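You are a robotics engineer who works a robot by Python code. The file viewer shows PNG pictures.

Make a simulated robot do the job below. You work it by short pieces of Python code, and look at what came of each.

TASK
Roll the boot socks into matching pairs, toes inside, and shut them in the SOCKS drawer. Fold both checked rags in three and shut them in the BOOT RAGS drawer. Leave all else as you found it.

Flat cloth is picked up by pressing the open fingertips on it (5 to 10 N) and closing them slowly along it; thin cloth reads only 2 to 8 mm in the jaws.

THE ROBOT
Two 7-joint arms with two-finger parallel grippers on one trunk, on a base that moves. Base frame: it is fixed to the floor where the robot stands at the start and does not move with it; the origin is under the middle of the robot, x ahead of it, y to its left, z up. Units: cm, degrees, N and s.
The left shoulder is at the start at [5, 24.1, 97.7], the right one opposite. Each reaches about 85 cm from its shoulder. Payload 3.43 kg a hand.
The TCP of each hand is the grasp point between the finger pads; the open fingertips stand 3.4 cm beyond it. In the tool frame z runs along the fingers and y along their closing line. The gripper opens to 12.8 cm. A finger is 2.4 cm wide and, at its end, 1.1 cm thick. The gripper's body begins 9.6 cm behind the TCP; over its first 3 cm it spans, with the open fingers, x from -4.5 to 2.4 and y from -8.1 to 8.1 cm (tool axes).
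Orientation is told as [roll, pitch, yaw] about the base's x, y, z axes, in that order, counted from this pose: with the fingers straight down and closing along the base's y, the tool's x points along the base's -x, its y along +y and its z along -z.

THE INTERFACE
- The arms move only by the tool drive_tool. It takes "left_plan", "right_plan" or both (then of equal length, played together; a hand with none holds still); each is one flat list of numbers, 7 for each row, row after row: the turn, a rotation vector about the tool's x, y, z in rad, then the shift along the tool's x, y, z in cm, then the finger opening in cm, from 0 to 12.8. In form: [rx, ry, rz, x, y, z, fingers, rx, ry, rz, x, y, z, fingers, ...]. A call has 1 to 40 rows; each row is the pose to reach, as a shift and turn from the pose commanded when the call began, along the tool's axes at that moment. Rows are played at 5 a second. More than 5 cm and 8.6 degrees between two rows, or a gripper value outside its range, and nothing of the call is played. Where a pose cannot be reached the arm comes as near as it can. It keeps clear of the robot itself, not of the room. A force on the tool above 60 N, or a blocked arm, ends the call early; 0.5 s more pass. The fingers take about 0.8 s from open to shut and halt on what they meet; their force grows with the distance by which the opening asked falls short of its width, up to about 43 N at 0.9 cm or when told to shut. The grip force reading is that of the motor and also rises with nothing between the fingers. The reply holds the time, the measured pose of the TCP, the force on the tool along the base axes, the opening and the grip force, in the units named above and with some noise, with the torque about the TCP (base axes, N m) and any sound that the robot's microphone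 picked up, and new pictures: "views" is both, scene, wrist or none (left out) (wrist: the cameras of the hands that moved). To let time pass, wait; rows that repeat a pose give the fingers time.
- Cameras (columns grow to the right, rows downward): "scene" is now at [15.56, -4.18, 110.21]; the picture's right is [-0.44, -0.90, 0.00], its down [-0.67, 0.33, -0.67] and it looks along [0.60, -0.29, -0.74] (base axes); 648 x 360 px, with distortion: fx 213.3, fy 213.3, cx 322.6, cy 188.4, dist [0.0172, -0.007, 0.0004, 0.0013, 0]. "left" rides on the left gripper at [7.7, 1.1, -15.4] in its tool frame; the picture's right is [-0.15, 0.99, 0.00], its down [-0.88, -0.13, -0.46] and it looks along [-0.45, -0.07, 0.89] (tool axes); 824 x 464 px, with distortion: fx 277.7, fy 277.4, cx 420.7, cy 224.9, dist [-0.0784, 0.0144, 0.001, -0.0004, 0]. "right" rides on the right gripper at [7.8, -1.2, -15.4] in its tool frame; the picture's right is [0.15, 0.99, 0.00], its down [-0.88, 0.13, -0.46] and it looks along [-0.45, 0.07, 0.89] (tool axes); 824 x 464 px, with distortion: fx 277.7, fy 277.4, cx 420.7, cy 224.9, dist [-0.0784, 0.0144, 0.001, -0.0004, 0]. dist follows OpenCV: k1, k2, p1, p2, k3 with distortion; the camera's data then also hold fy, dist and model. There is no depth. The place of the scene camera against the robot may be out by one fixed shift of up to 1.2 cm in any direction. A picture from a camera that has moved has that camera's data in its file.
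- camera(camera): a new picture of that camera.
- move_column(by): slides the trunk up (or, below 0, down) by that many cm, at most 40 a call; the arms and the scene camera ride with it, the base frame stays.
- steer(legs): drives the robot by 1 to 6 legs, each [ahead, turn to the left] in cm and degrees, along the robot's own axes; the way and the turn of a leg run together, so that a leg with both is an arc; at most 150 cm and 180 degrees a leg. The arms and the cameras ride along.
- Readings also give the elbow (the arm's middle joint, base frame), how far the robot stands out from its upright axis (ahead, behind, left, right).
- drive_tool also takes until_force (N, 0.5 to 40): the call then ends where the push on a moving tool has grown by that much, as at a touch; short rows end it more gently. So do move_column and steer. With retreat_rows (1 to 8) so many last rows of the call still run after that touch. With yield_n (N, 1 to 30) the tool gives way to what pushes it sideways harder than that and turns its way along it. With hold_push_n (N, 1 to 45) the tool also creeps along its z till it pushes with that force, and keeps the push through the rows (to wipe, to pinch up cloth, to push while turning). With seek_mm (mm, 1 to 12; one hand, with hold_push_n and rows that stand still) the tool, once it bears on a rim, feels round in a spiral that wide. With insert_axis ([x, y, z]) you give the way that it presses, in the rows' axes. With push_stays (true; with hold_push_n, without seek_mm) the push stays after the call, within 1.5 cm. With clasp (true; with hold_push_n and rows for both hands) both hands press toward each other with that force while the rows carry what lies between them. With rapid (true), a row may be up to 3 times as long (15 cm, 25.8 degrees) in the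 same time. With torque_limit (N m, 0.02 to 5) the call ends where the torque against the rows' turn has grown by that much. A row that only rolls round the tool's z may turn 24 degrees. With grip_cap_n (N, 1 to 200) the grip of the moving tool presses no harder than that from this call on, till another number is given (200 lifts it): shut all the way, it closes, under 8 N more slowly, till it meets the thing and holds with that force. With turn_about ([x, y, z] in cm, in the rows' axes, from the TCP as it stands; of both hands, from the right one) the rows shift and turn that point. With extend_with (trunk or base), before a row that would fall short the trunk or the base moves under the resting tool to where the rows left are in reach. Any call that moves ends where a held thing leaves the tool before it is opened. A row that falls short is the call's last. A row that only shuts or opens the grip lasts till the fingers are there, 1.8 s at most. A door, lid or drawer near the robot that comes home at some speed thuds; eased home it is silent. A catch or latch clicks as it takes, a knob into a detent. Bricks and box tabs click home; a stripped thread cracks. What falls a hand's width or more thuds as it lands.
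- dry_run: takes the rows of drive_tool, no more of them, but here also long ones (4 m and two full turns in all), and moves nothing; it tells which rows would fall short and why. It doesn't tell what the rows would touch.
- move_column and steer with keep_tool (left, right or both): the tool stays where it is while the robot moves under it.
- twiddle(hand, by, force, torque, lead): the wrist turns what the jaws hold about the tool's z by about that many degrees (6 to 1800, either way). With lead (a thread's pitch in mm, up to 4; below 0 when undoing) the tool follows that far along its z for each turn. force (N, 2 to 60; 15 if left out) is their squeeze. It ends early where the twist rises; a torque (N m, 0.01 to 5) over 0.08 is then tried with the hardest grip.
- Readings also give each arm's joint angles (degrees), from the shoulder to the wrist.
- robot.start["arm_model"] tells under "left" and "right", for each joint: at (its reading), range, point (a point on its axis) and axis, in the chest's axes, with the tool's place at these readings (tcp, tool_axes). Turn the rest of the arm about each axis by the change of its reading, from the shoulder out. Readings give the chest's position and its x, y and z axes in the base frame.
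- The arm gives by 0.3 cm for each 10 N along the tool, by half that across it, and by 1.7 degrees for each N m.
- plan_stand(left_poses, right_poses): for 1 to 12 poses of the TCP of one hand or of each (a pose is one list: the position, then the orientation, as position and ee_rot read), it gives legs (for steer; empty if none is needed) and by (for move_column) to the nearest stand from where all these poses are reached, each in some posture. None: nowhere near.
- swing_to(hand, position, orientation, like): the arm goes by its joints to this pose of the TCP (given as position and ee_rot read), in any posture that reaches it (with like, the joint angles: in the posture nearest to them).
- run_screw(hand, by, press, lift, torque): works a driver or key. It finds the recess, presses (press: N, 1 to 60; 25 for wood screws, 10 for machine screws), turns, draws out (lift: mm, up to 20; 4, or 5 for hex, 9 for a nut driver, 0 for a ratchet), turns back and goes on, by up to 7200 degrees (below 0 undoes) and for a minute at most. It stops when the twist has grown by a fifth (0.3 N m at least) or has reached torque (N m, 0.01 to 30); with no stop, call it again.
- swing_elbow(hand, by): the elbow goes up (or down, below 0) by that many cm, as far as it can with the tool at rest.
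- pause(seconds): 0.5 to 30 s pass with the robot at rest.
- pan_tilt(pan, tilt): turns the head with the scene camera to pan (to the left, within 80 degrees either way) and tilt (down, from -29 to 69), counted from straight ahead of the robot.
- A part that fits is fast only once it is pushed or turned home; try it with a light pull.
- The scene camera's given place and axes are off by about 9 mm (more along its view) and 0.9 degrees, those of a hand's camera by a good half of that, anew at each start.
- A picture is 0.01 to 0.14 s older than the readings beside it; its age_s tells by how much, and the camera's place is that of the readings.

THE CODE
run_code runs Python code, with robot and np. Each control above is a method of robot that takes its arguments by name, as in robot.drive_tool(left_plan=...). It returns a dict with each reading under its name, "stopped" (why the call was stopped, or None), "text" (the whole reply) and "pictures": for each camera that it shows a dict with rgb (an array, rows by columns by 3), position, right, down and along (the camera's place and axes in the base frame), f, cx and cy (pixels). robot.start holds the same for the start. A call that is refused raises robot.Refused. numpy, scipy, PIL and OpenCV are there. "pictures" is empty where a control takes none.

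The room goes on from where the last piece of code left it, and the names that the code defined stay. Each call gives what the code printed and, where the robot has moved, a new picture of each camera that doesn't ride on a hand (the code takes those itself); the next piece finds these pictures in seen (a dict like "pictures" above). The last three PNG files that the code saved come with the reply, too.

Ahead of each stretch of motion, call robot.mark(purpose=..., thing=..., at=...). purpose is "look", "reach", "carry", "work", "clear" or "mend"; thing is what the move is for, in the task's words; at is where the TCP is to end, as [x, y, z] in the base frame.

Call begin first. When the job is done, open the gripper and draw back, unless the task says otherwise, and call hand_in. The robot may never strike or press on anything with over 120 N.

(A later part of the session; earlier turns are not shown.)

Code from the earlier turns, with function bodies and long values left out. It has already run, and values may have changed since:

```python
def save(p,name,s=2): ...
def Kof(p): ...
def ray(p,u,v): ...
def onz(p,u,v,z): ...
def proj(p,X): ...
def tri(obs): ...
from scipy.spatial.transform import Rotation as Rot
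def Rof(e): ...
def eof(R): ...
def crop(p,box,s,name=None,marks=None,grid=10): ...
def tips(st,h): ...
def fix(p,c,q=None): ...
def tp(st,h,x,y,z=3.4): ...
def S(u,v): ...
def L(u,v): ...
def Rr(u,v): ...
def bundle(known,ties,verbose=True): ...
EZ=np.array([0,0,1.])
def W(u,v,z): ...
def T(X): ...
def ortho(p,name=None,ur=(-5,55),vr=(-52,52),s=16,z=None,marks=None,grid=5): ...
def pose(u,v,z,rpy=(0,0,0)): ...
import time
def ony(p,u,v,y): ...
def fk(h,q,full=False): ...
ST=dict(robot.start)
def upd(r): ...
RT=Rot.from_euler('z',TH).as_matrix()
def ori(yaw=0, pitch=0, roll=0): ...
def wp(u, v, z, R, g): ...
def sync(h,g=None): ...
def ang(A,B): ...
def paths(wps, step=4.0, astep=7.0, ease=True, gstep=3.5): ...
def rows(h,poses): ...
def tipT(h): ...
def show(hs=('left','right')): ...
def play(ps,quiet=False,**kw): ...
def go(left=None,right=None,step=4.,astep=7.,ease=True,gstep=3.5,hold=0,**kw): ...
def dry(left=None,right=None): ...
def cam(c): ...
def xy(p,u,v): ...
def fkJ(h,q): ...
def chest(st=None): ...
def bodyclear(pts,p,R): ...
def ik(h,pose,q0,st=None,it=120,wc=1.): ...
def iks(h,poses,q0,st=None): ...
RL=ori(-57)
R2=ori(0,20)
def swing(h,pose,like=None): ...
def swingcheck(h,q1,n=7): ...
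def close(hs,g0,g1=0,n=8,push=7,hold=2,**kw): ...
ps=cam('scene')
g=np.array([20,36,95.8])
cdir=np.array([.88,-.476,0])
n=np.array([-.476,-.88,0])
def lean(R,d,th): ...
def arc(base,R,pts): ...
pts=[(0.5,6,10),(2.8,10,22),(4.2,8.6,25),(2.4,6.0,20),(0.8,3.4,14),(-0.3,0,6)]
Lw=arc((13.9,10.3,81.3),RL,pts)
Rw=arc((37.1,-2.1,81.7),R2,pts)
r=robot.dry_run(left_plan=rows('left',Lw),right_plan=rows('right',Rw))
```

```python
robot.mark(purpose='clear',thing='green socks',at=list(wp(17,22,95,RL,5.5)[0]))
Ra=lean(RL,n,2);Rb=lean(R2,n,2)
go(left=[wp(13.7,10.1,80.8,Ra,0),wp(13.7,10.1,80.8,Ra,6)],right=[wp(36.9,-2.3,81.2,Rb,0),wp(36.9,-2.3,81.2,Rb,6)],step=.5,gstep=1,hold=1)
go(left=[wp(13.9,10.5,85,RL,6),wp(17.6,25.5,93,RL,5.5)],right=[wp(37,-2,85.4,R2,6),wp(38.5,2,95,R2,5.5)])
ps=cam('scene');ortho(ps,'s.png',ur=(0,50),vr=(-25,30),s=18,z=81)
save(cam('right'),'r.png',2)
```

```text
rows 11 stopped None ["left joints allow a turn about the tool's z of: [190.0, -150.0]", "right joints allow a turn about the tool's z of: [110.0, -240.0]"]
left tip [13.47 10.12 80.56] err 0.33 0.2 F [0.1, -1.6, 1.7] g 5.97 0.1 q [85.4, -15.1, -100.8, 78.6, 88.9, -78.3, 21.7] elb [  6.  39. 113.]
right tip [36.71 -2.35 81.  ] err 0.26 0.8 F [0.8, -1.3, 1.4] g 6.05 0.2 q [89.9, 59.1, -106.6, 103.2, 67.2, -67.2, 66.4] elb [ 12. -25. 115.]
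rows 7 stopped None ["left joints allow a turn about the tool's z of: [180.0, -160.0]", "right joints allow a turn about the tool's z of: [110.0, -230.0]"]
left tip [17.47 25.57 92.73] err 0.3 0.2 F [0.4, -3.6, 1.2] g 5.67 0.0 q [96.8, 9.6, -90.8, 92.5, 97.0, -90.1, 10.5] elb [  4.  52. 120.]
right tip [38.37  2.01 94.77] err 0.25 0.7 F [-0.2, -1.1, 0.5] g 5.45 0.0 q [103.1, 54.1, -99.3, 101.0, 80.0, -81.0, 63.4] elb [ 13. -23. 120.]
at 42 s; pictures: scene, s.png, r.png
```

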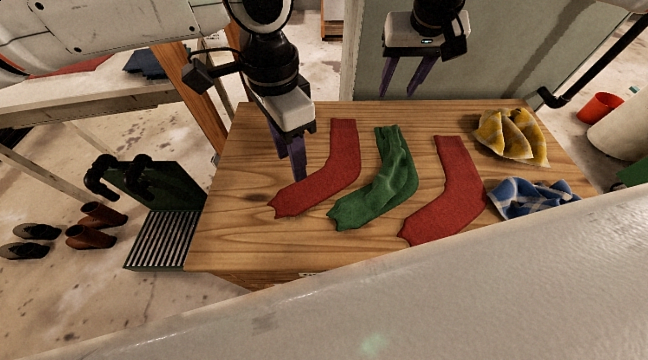

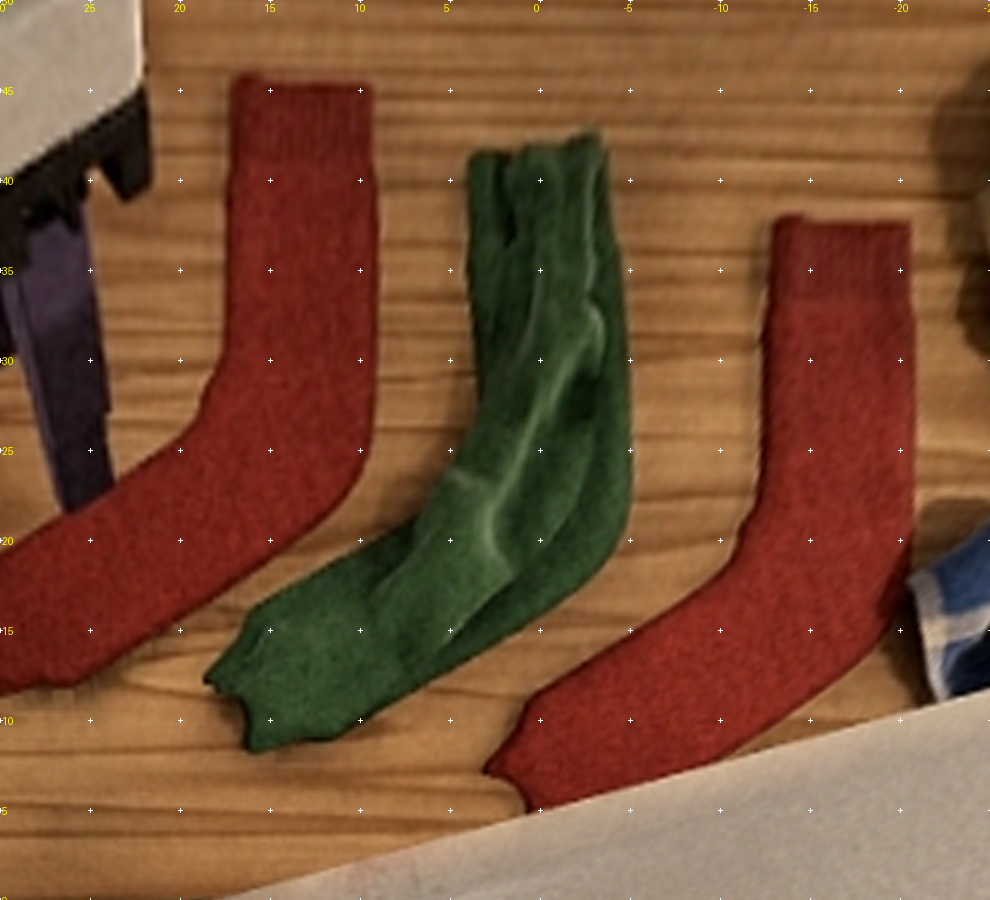

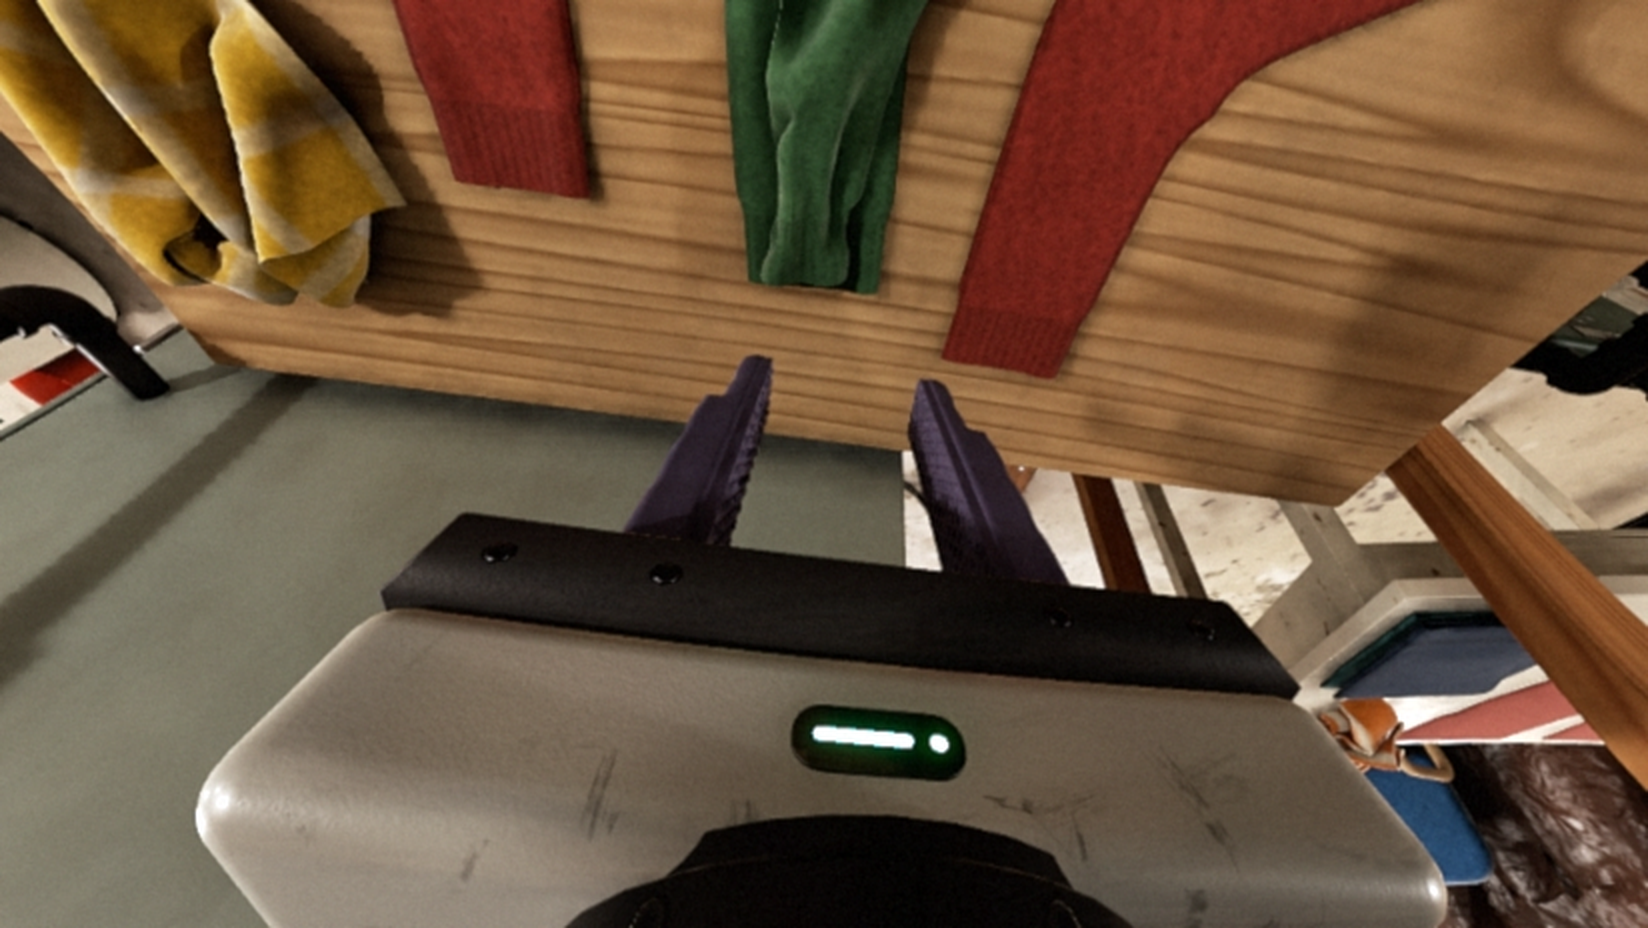

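```python
def rori(d,th,flip=False):
    # rolling direction d (table yaw); fingers close along d; th>0: hand body ahead of the roll
    R=ori(d+90+(180 if flip else 0));dv=[np.cos(np.radians(d)),np.sin(np.radians(d)),0]
    return lean(R,dv,-th)
def rng(h,u,v,d,st,flip=False):
    q0=[85,20,-95,90,85,-80,0];res=[]
    q,e,a,bc,el=ik(h,wp(u,v,82,rori(d,0,flip),3),q0,st,it=60)
    if e>.3 or bc<6: return None
    for sg in(-1,1):
        qq=q;ok=0
        for th in range(15,76,10):
            qq,e,a,bc,el=ik(h,wp(u,v,82,rori(d,sg*th,flip),3),qq,st,it=35)
            if e>.3 or a>1 or bc<6 or el[2]<92: break
            ok=th
        res.append(sg*ok)
    return res
t0=time.time()
for hd in(15.4,-6):
  st=(-22.9,16.8,hd,115.7)
  for (u,v,d) in[(12,13,-57),(18,4,-57),(22,0,-28),(28,-1,0),(18,28,-90),(18,15,-90),(20,15,-60),(18,15,-30),(12,-8,-57)]:
    print(hd,(u,v,d),'L',rng('left',u,v,d,st),'R',rng('right',u,v,d,st))
print(time.time()-t0)
st=(-22.9,16.8,-6,115.7)
iks('left',[wp(18,23.5,80.5,RL,5.5),wp(10.1,-6.9,92,lean(RL,n,20),5.5),wp(10.1,-6.9,81,RL,5.5)],ST['left_joint angles'],st)
iks('right',[wp(38.5,12.3,80.5,R2,5.5),wp(30.6,-18.1,81,R2,5.5)],ST['right_joint angles'],st)
```

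```text
15.4 (12, 13, -57) L [-15, 0] R [-15, 75]
15.4 (18, 4, -57) L None R [-55, 75]
15.4 (22, 0, -28) L None R [-55, 55]
15.4 (28, -1, 0) L None R [-75, 45]
15.4 (18, 28, -90) L [-75, 25] R [-25, 75]
15.4 (18, 15, -90) L [-65, 0] R [-55, 75]
15.4 (20, 15, -60) L [-75, 0] R [-55, 75]
15.4 (18, 15, -30) L [-35, 0] R [-45, 75]
15.4 (12, -8, -57) L None R [0, 75]
-6 (12, 13, -57) L [-25, 35] R [-25, 75]
-6 (18, 4, -57) L [-45, 0] R [-55, 75]
-6 (22, 0, -28) L [-25, 0] R [-75, 45]
-6 (28, -1, 0) L None R [-75, 25]
-6 (18, 28, -90) L [-75, 55] R [0, 65]
-6 (18, 15, -90) L [-75, 35] R [-25, 65]
-6 (20, 15, -60) L [-75, 25] R [-25, 75]
-6 (18, 15, -30) L [-25, 35] R [-45, 55]
-6 (12, -8, -57) L None R [-35, 75]
2.2297654151916504
left [ 84.  33. -98. 110.  81. -81.  27.] err 0.0 0.0 body 17.9 elb [ 13.  53. 112.]
left [ 90.  -7. -87.  80.  98. -75.  36.] err 0.0 0.0 body 8.4 elb [ 14.  31. 116.]
left [ 77. -22. -91.  63.  77. -88.  36.] err 1.9 1.9 body 4.3 elb [ 10.  24. 109.]
right [ 76.   3. -87.  62.  60. -74.  56.] err 0.0 0.0 body 10.7 elb [ 10. -10. 108.]
right [ 69.  54. -77.  95.  65. -70.  37.] err 0.0 0.0 body 22.1 elb [ -4. -33. 109.]
at 42 s; pictures: none, as the robot has not moved
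```

```python
def dv(d): return np.array([np.cos(np.radians(d)),np.sin(np.radians(d)),0])
Rg=rori(-57,-4)
Lw=[wp(18,38,95,ori(-50),5.5),wp(20,46,96,ori(-45),5.5)];Rw=[wp(25,6,93,rori(-70,0),4.5),wp(11.7,15.35,84.5,Rg,4.2)]
dry(left=Lw,right=Rw)
robot.mark(purpose='reach',thing='toes of the green socks',at=list(wp(11.7,15.35,80.3,Rg,4)[0]))
go(left=Lw,right=Rw)
pr=cam('right');crop(pr,(240,40,600,320),4,'r.png',grid=0)
ortho(pr,'o.png',ur=(0,25),vr=(0,28),s=36,z=80.8,marks=[(11.7,15.35)])
```

```text
every row is in reach
rows 11 stopped None ["left joints allow a turn about the tool's z of: [160.0, -180.0]", "right joints allow a turn about the tool's z of: [90.0, -250.0]"]
left tip [19.99 46.09 95.72] err 0.3 0.6 F [0.0, -2.6, 1.5] g 5.67 0.1 q [98.9, 35.9, -90.3, 91.6, 97.8, -94.8, -4.6] elb [ -4.  64. 120.]
right tip [11.6  15.45 84.23] err 0.3 0.4 F [1.4, -0.7, 0.9] g 4.16 0.1 q [93.5, 30.2, -103.5, 124.5, 85.2, -82.7, 76.9] elb [ 19. -11. 117.]
at 45 s; pictures: scene, r.png, o.png
```

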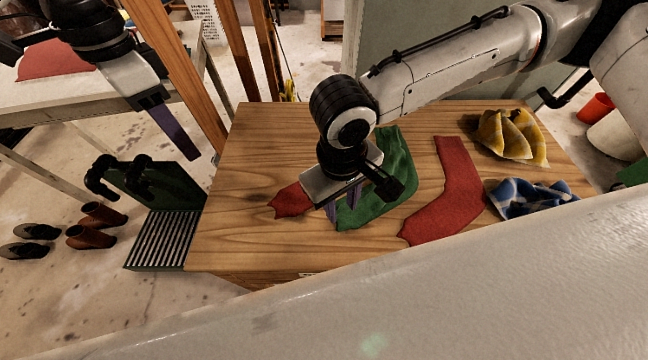

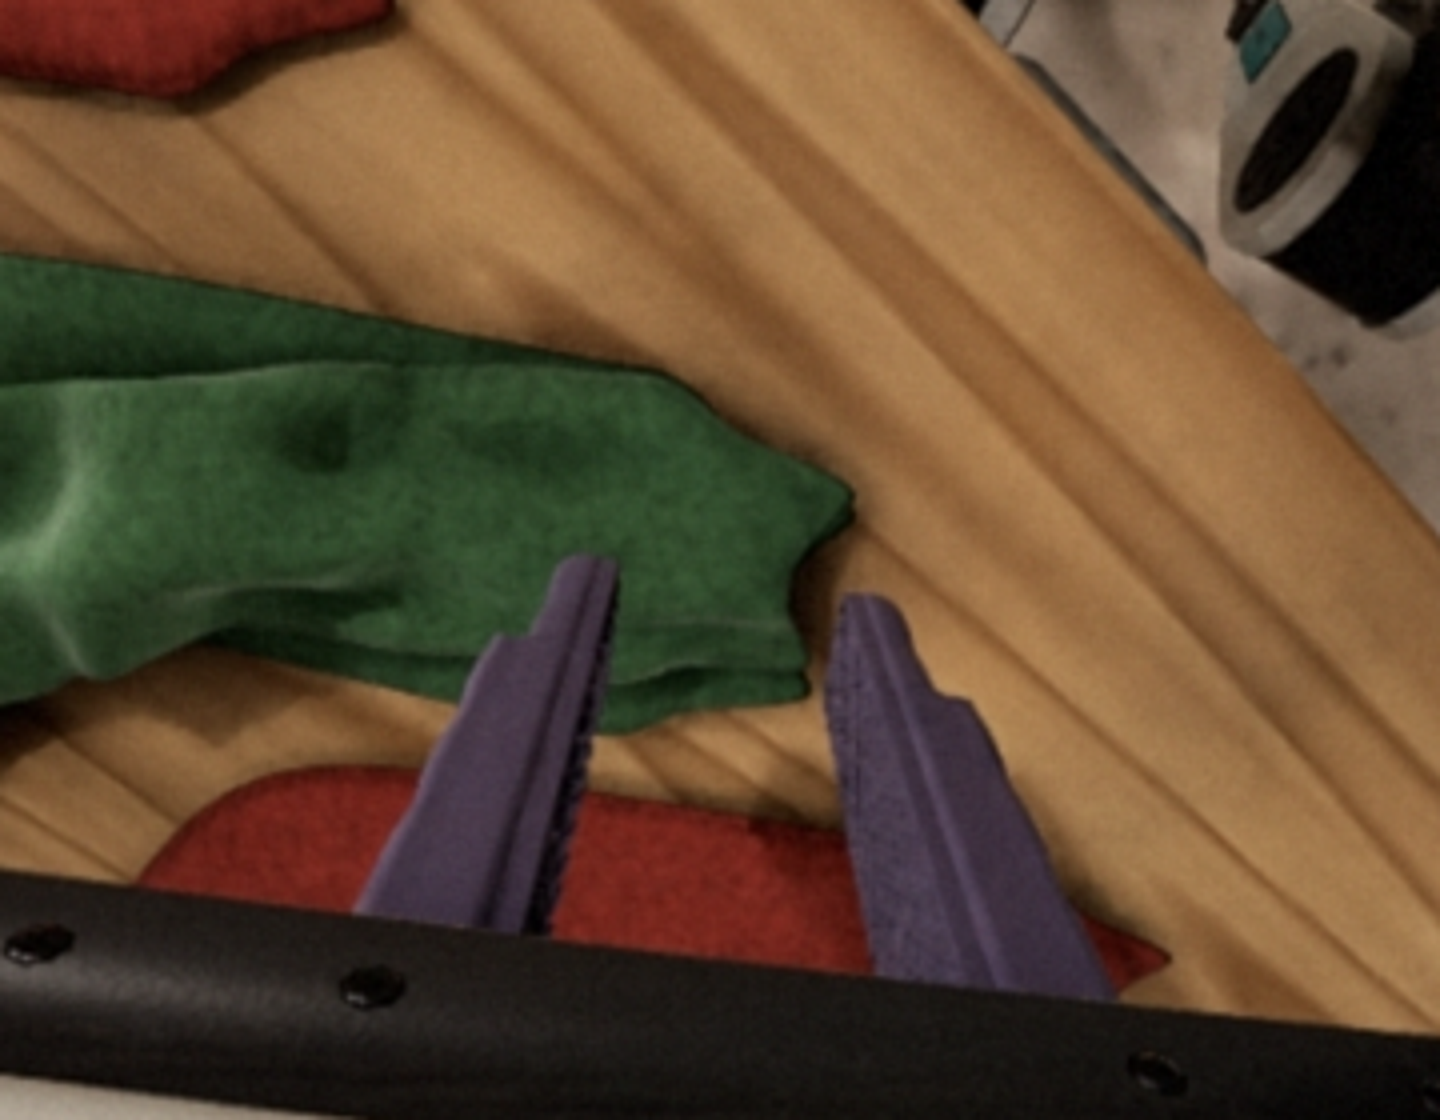

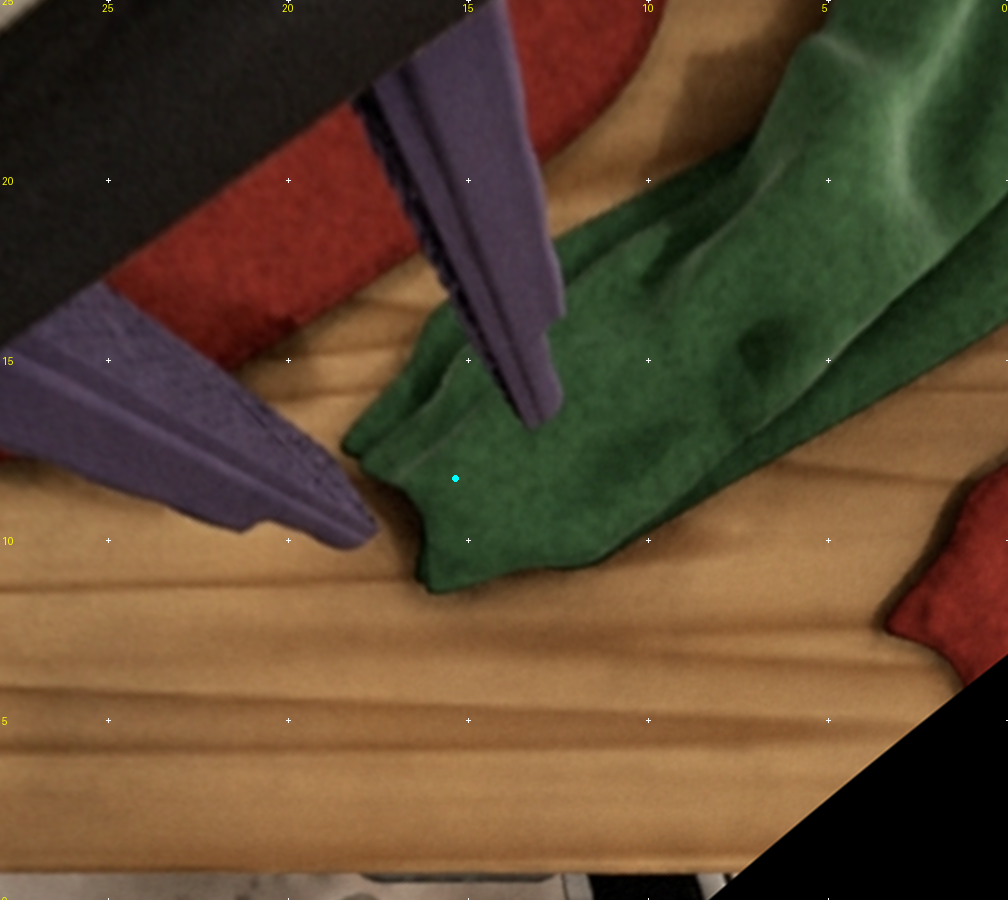

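```python
_go=go
def go(left=None,right=None,free=True,**kw):
    if free:
        for h,x in(('left',left),('right',right)):
            if x is not None and np.linalg.norm(ST[h+'_contact_force'])<4.5: sync(h)
    return _go(left=left,right=right,**kw)
go(right=[wp(11.65,15.5,80.3,Rg,4.2)],step=1.5)
close(['right'],4.2,n=7)
pr=cam('right');crop(pr,(280,60,560,280),5,'r.png',grid=0)
```

```text
rows 5 stopped None ["right joints allow a turn about the tool's z of: [100.0, -250.0]"]
right tip [11.72 15.56 80.37] err 0.12 0.4 F [-0.6, 0.2, 1.9] g 4.16 0.1 q [89.0, 29.1, -106.9, 122.6, 78.8, -80.1, 77.6] elb [ 19. -11. 115.]
rows 10 stopped None ["right joints allow a turn about the tool's z of: [110.0, -250.0]"]
right tip [11.75 15.52 80.33] err 0.11 0.4 F [0.5, -1.1, 6.3] g 0.76 6.3 q [88.8, 29.1, -106.7, 122.4, 78.8, -80.3, 77.5] elb [ 19. -11. 115.]
at 54 s; pictures: scene, r.png
```

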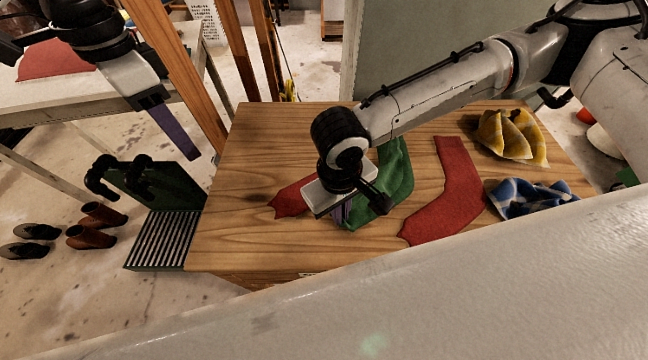

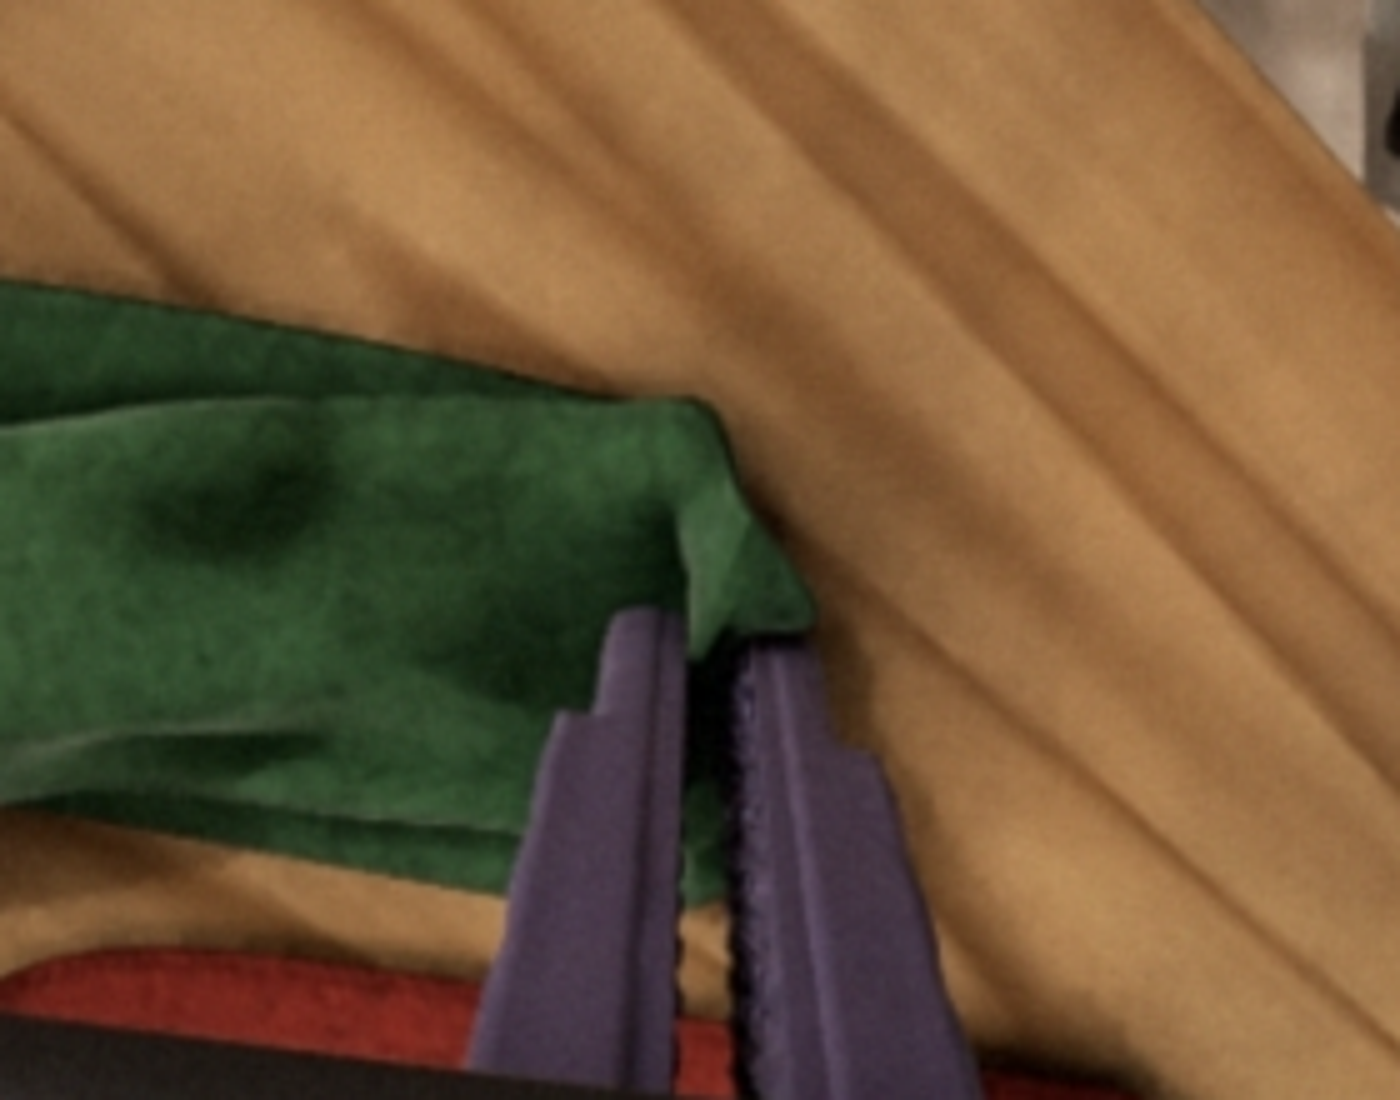

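```python
def sp(p0,d,X,z,th,g,Y=0):
    q=np.array([p0[0],p0[1],0])+X*dv(d)+Y*dv(d+90);return wp(q[0],q[1],80+z,rori(d,th),g)
p0=(11.7,15.5);d=-57
Rw=[sp(p0,d,*a,0) for a in[(0.2,2.5,8),(2,5,25),(5,5.8,45),(7.5,4.6,57),(8.6,3.2,61)]]
dry(right=Rw)
robot.mark(purpose='work',thing='roll the green socks from the toes',at=list(Rw[-1][0]))
go(right=Rw,step=1.5,astep=6.5)
def look(h='right',name='r.png',box=(250,40,600,330),s=4):
    p=cam(h);crop(p,box,s,name,grid=0);return p
def slook(c,name='s.png',r=55,s=8):
    p=cam('scene');u,v=proj(p,W(*c))[0].astype(int);crop(p,(u-r,v-r,u+r,v+r),s,name,grid=0);return p
pr=look();ps=slook((16,8,82))
```

```text
every row is in reach
rows 13 stopped None ["right joints allow a turn about the tool's z of: [200.0, -160.0]"]
right tip [16.38  8.31 82.91] err 0.31 0.4 F [0.6, 1.6, 1.2] g 0.43 43.1 q [60.8, 65.5, -88.4, 89.5, 143.9, -71.0, -18.7] elb [  8. -28. 109.]
at 57 s; pictures: scene, r.png, s.png
```

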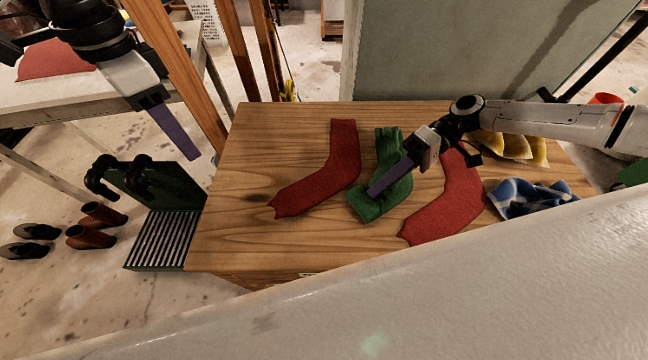

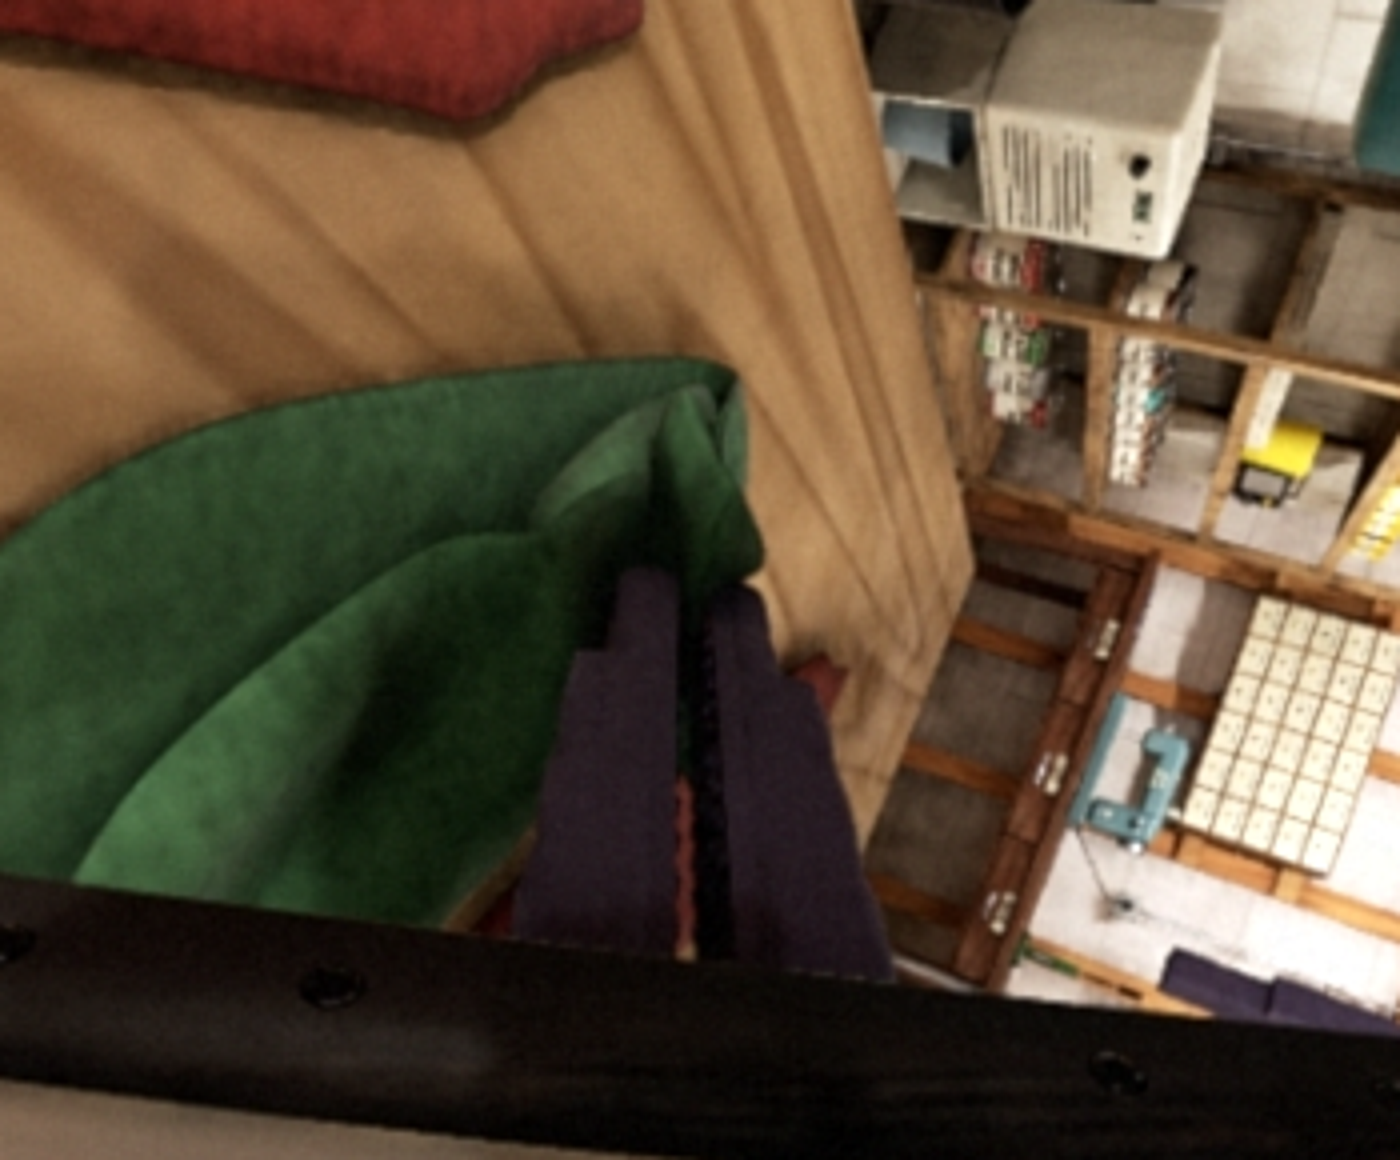

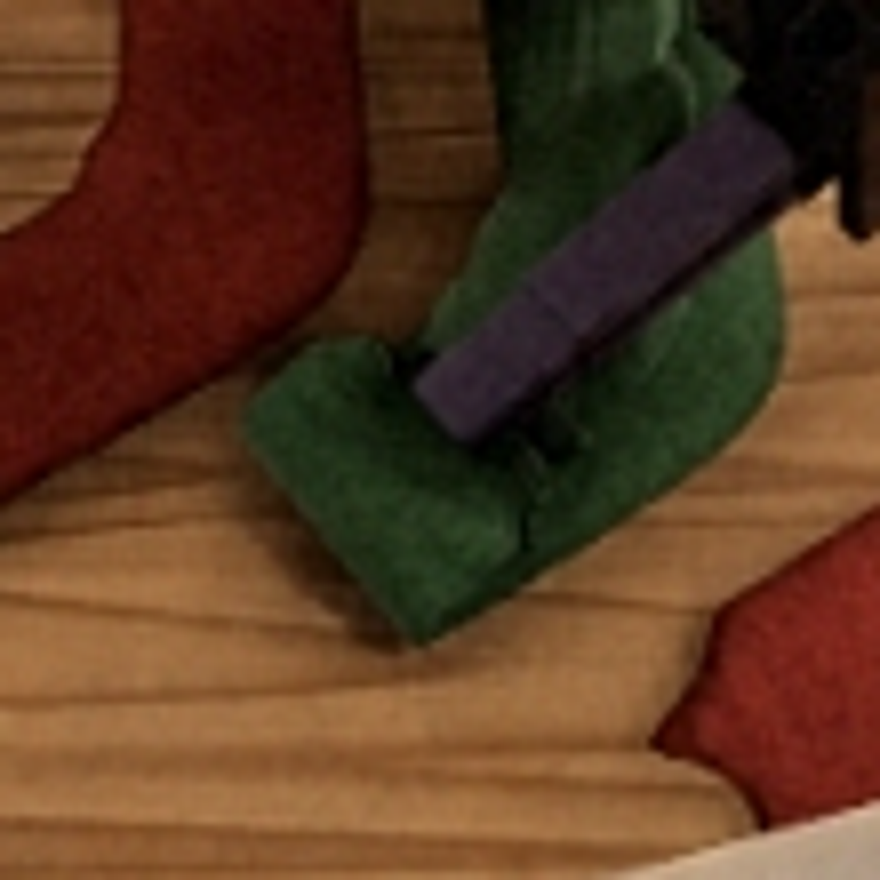

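```python
robot.mark(purpose='clear',thing='green socks',at=list(sp(p0,d,8,8,20,4)[0]))
go(right=[sp(p0,d,8.9,2.9,61,2.0)],hold=2,quiet=True)
go(right=[sp(p0,d,12,4.4,60,2.2),sp(p0,d,11,8,42,3.5),sp(p0,d,7,8.5,15,5)],step=2.5)
pr=look();ps=slook((16,8,82))
ortho(pr,'o.png',ur=(5,30),vr=(-8,22),s=30,z=82)
```

```text
rows 10 stopped None ["right joints allow a turn about the tool's z of: [130.0, -210.0]"]
right tip [15.5   9.56 88.44] err 0.11 0.4 F [-0.1, -0.1, 0.3] g 5.02 0.1 q [90.6, 60.0, -93.2, 124.0, 99.1, -76.5, 44.8] elb [ 12. -26. 116.]
at 60 s; pictures: scene, r.png, s.png, o.png
```

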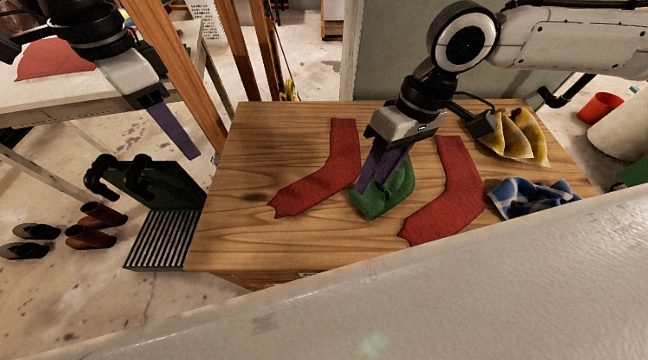

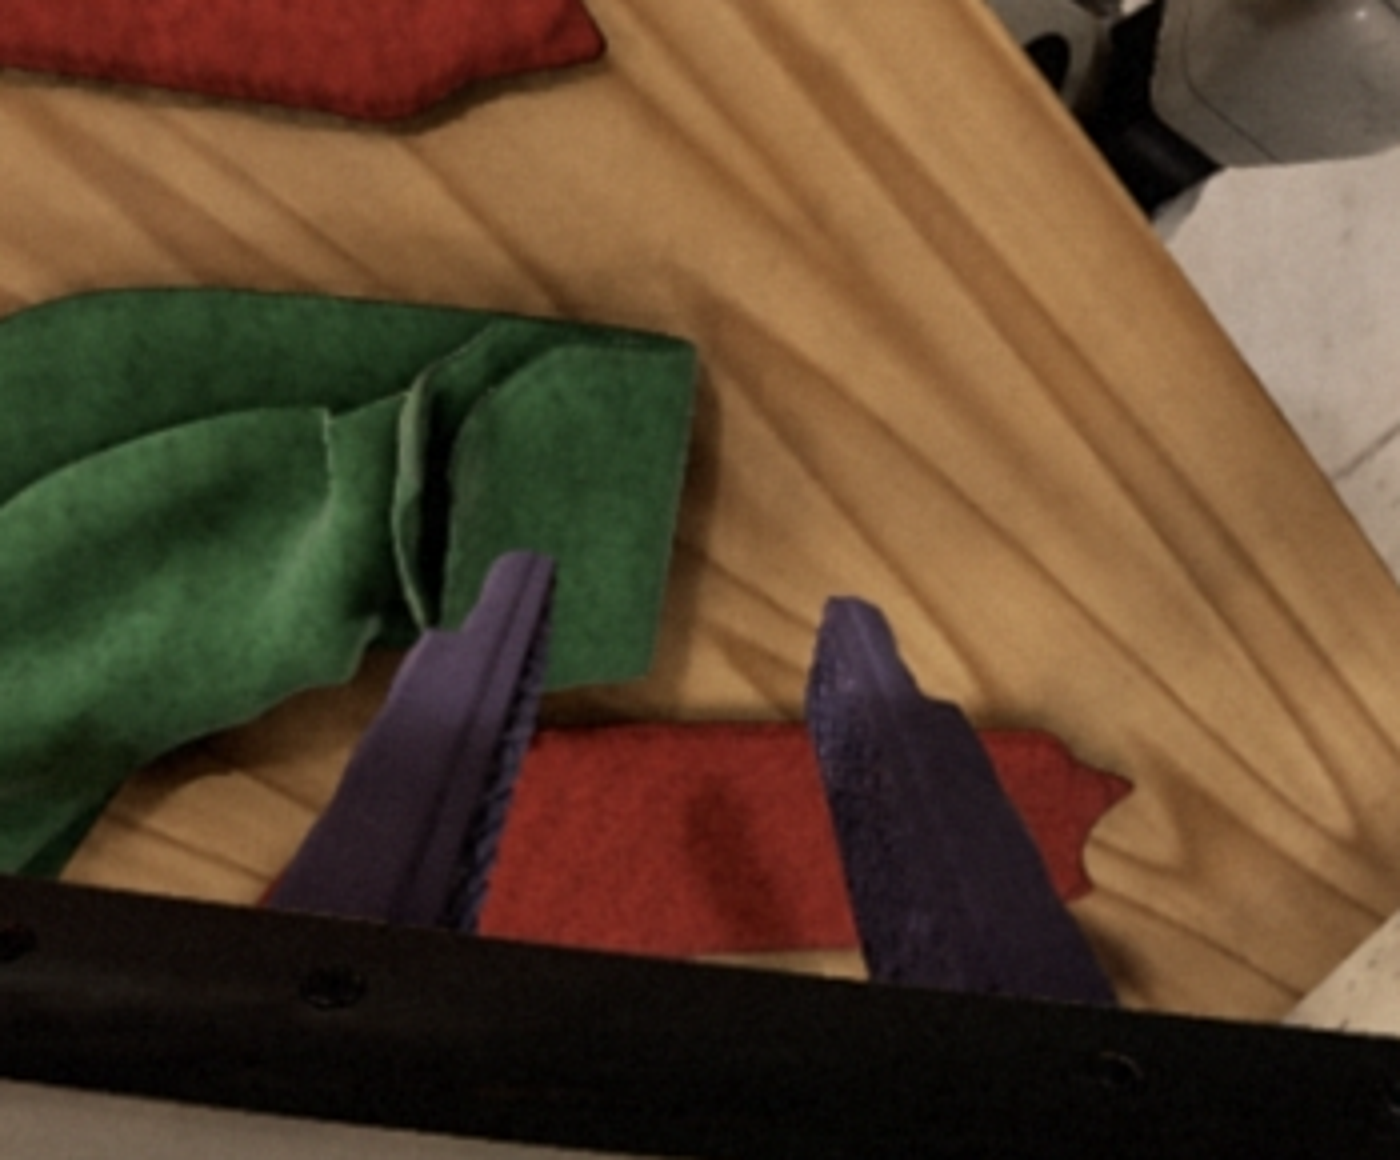

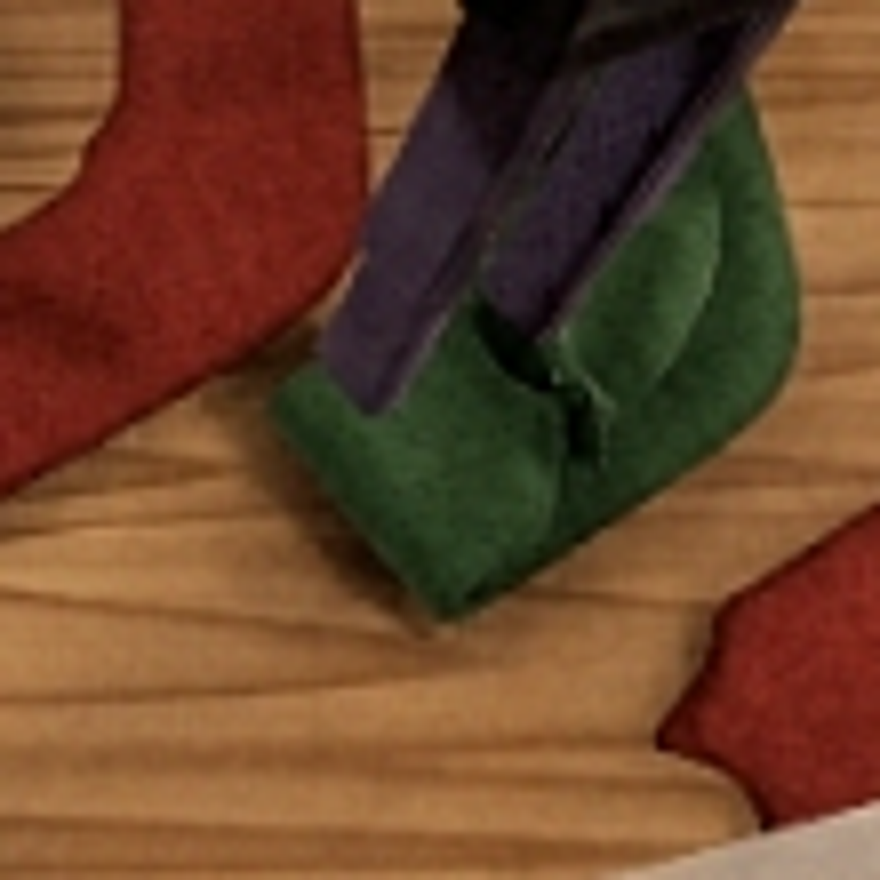

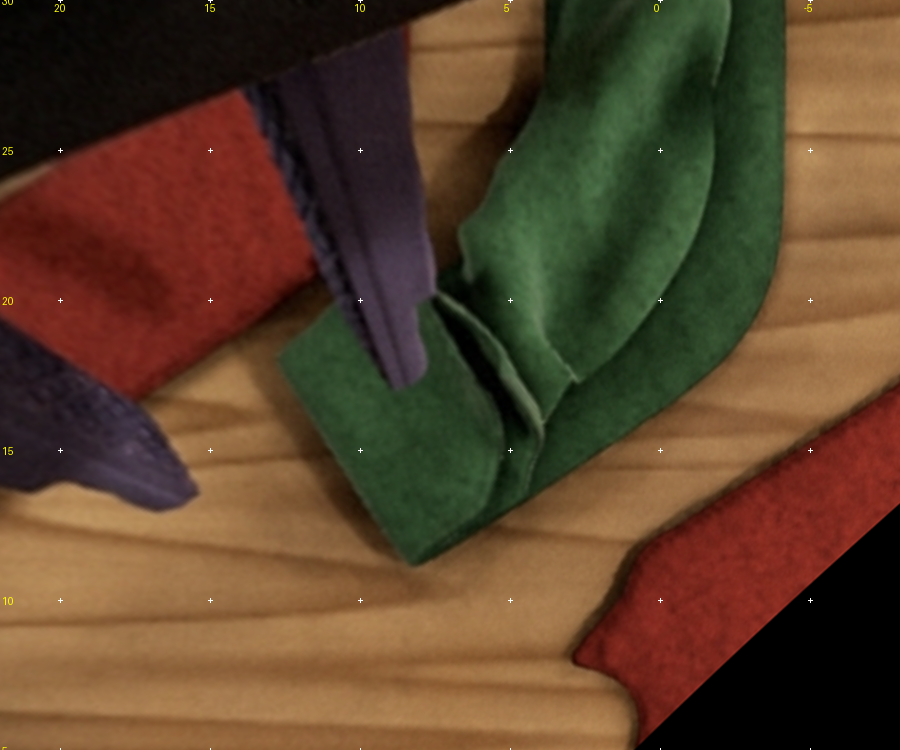

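```python
def cpt(p,box0,s,x,y): return (p,box0[0]+x/s-.5,box0[1]+y/s-.5)
u0,v0=proj(ps,W(16,8,82))[0].astype(int)-55
for a,b in(((445,622),(697,345)),((268,410),(652,680)),((605,425),(425,372))):
    X_,e=tri([cpt(ps,(u0,v0),8,*a),cpt(pr,(250,40),4,*b)]);print(T(X_),e)
p0=(14.6,10.5);d=-57
robot.mark(purpose='reach',thing='rolled end of the green socks',at=list(sp(p0,d,2.5,.7,-14,0)[0]))
Rw=[sp(p0,d,1.6,4.5,-14,4.8),sp(p0,d,1.6,1.0,-14,4.8)]
dry(right=Rw)
go(right=Rw,step=2)
look(name='a.png')
go(right=[sp(p0,d,2.5,.72,-14,1.2),sp(p0,d,2.5,.72,-14,0)],gstep=.6,ease=False,hold=2)
pr=look()
```

```text
[10.9   8.57 80.85] [0.14, 0.14]
[18.03 13.27 81.06] [0.29, 0.29]
[15.29  3.79 83.98] [0.27, 0.27]
every row is in reach
rows 8 stopped None ["right joints allow a turn about the tool's z of: [100.0, -250.0]"]
right tip [15.43  9.18 80.97] err 0.04 0.6 F [0.1, -0.8, 0.6] g 4.72 0.0 q [89.2, 35.0, -106.9, 124.0, 75.9, -89.3, 72.9] elb [ 18. -14. 115.]
rows 10 stopped None ["right joints allow a turn about the tool's z of: [100.0, -250.0]"]
right tip [15.98  8.44 80.84] err 0.12 0.5 F [0.3, -0.3, 2.5] g 0.81 8.0 q [89.2, 36.4, -107.5, 124.7, 74.3, -89.2, 72.5] elb [ 18. -15. 115.]
at 70 s; pictures: scene, a.png, r.png
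```

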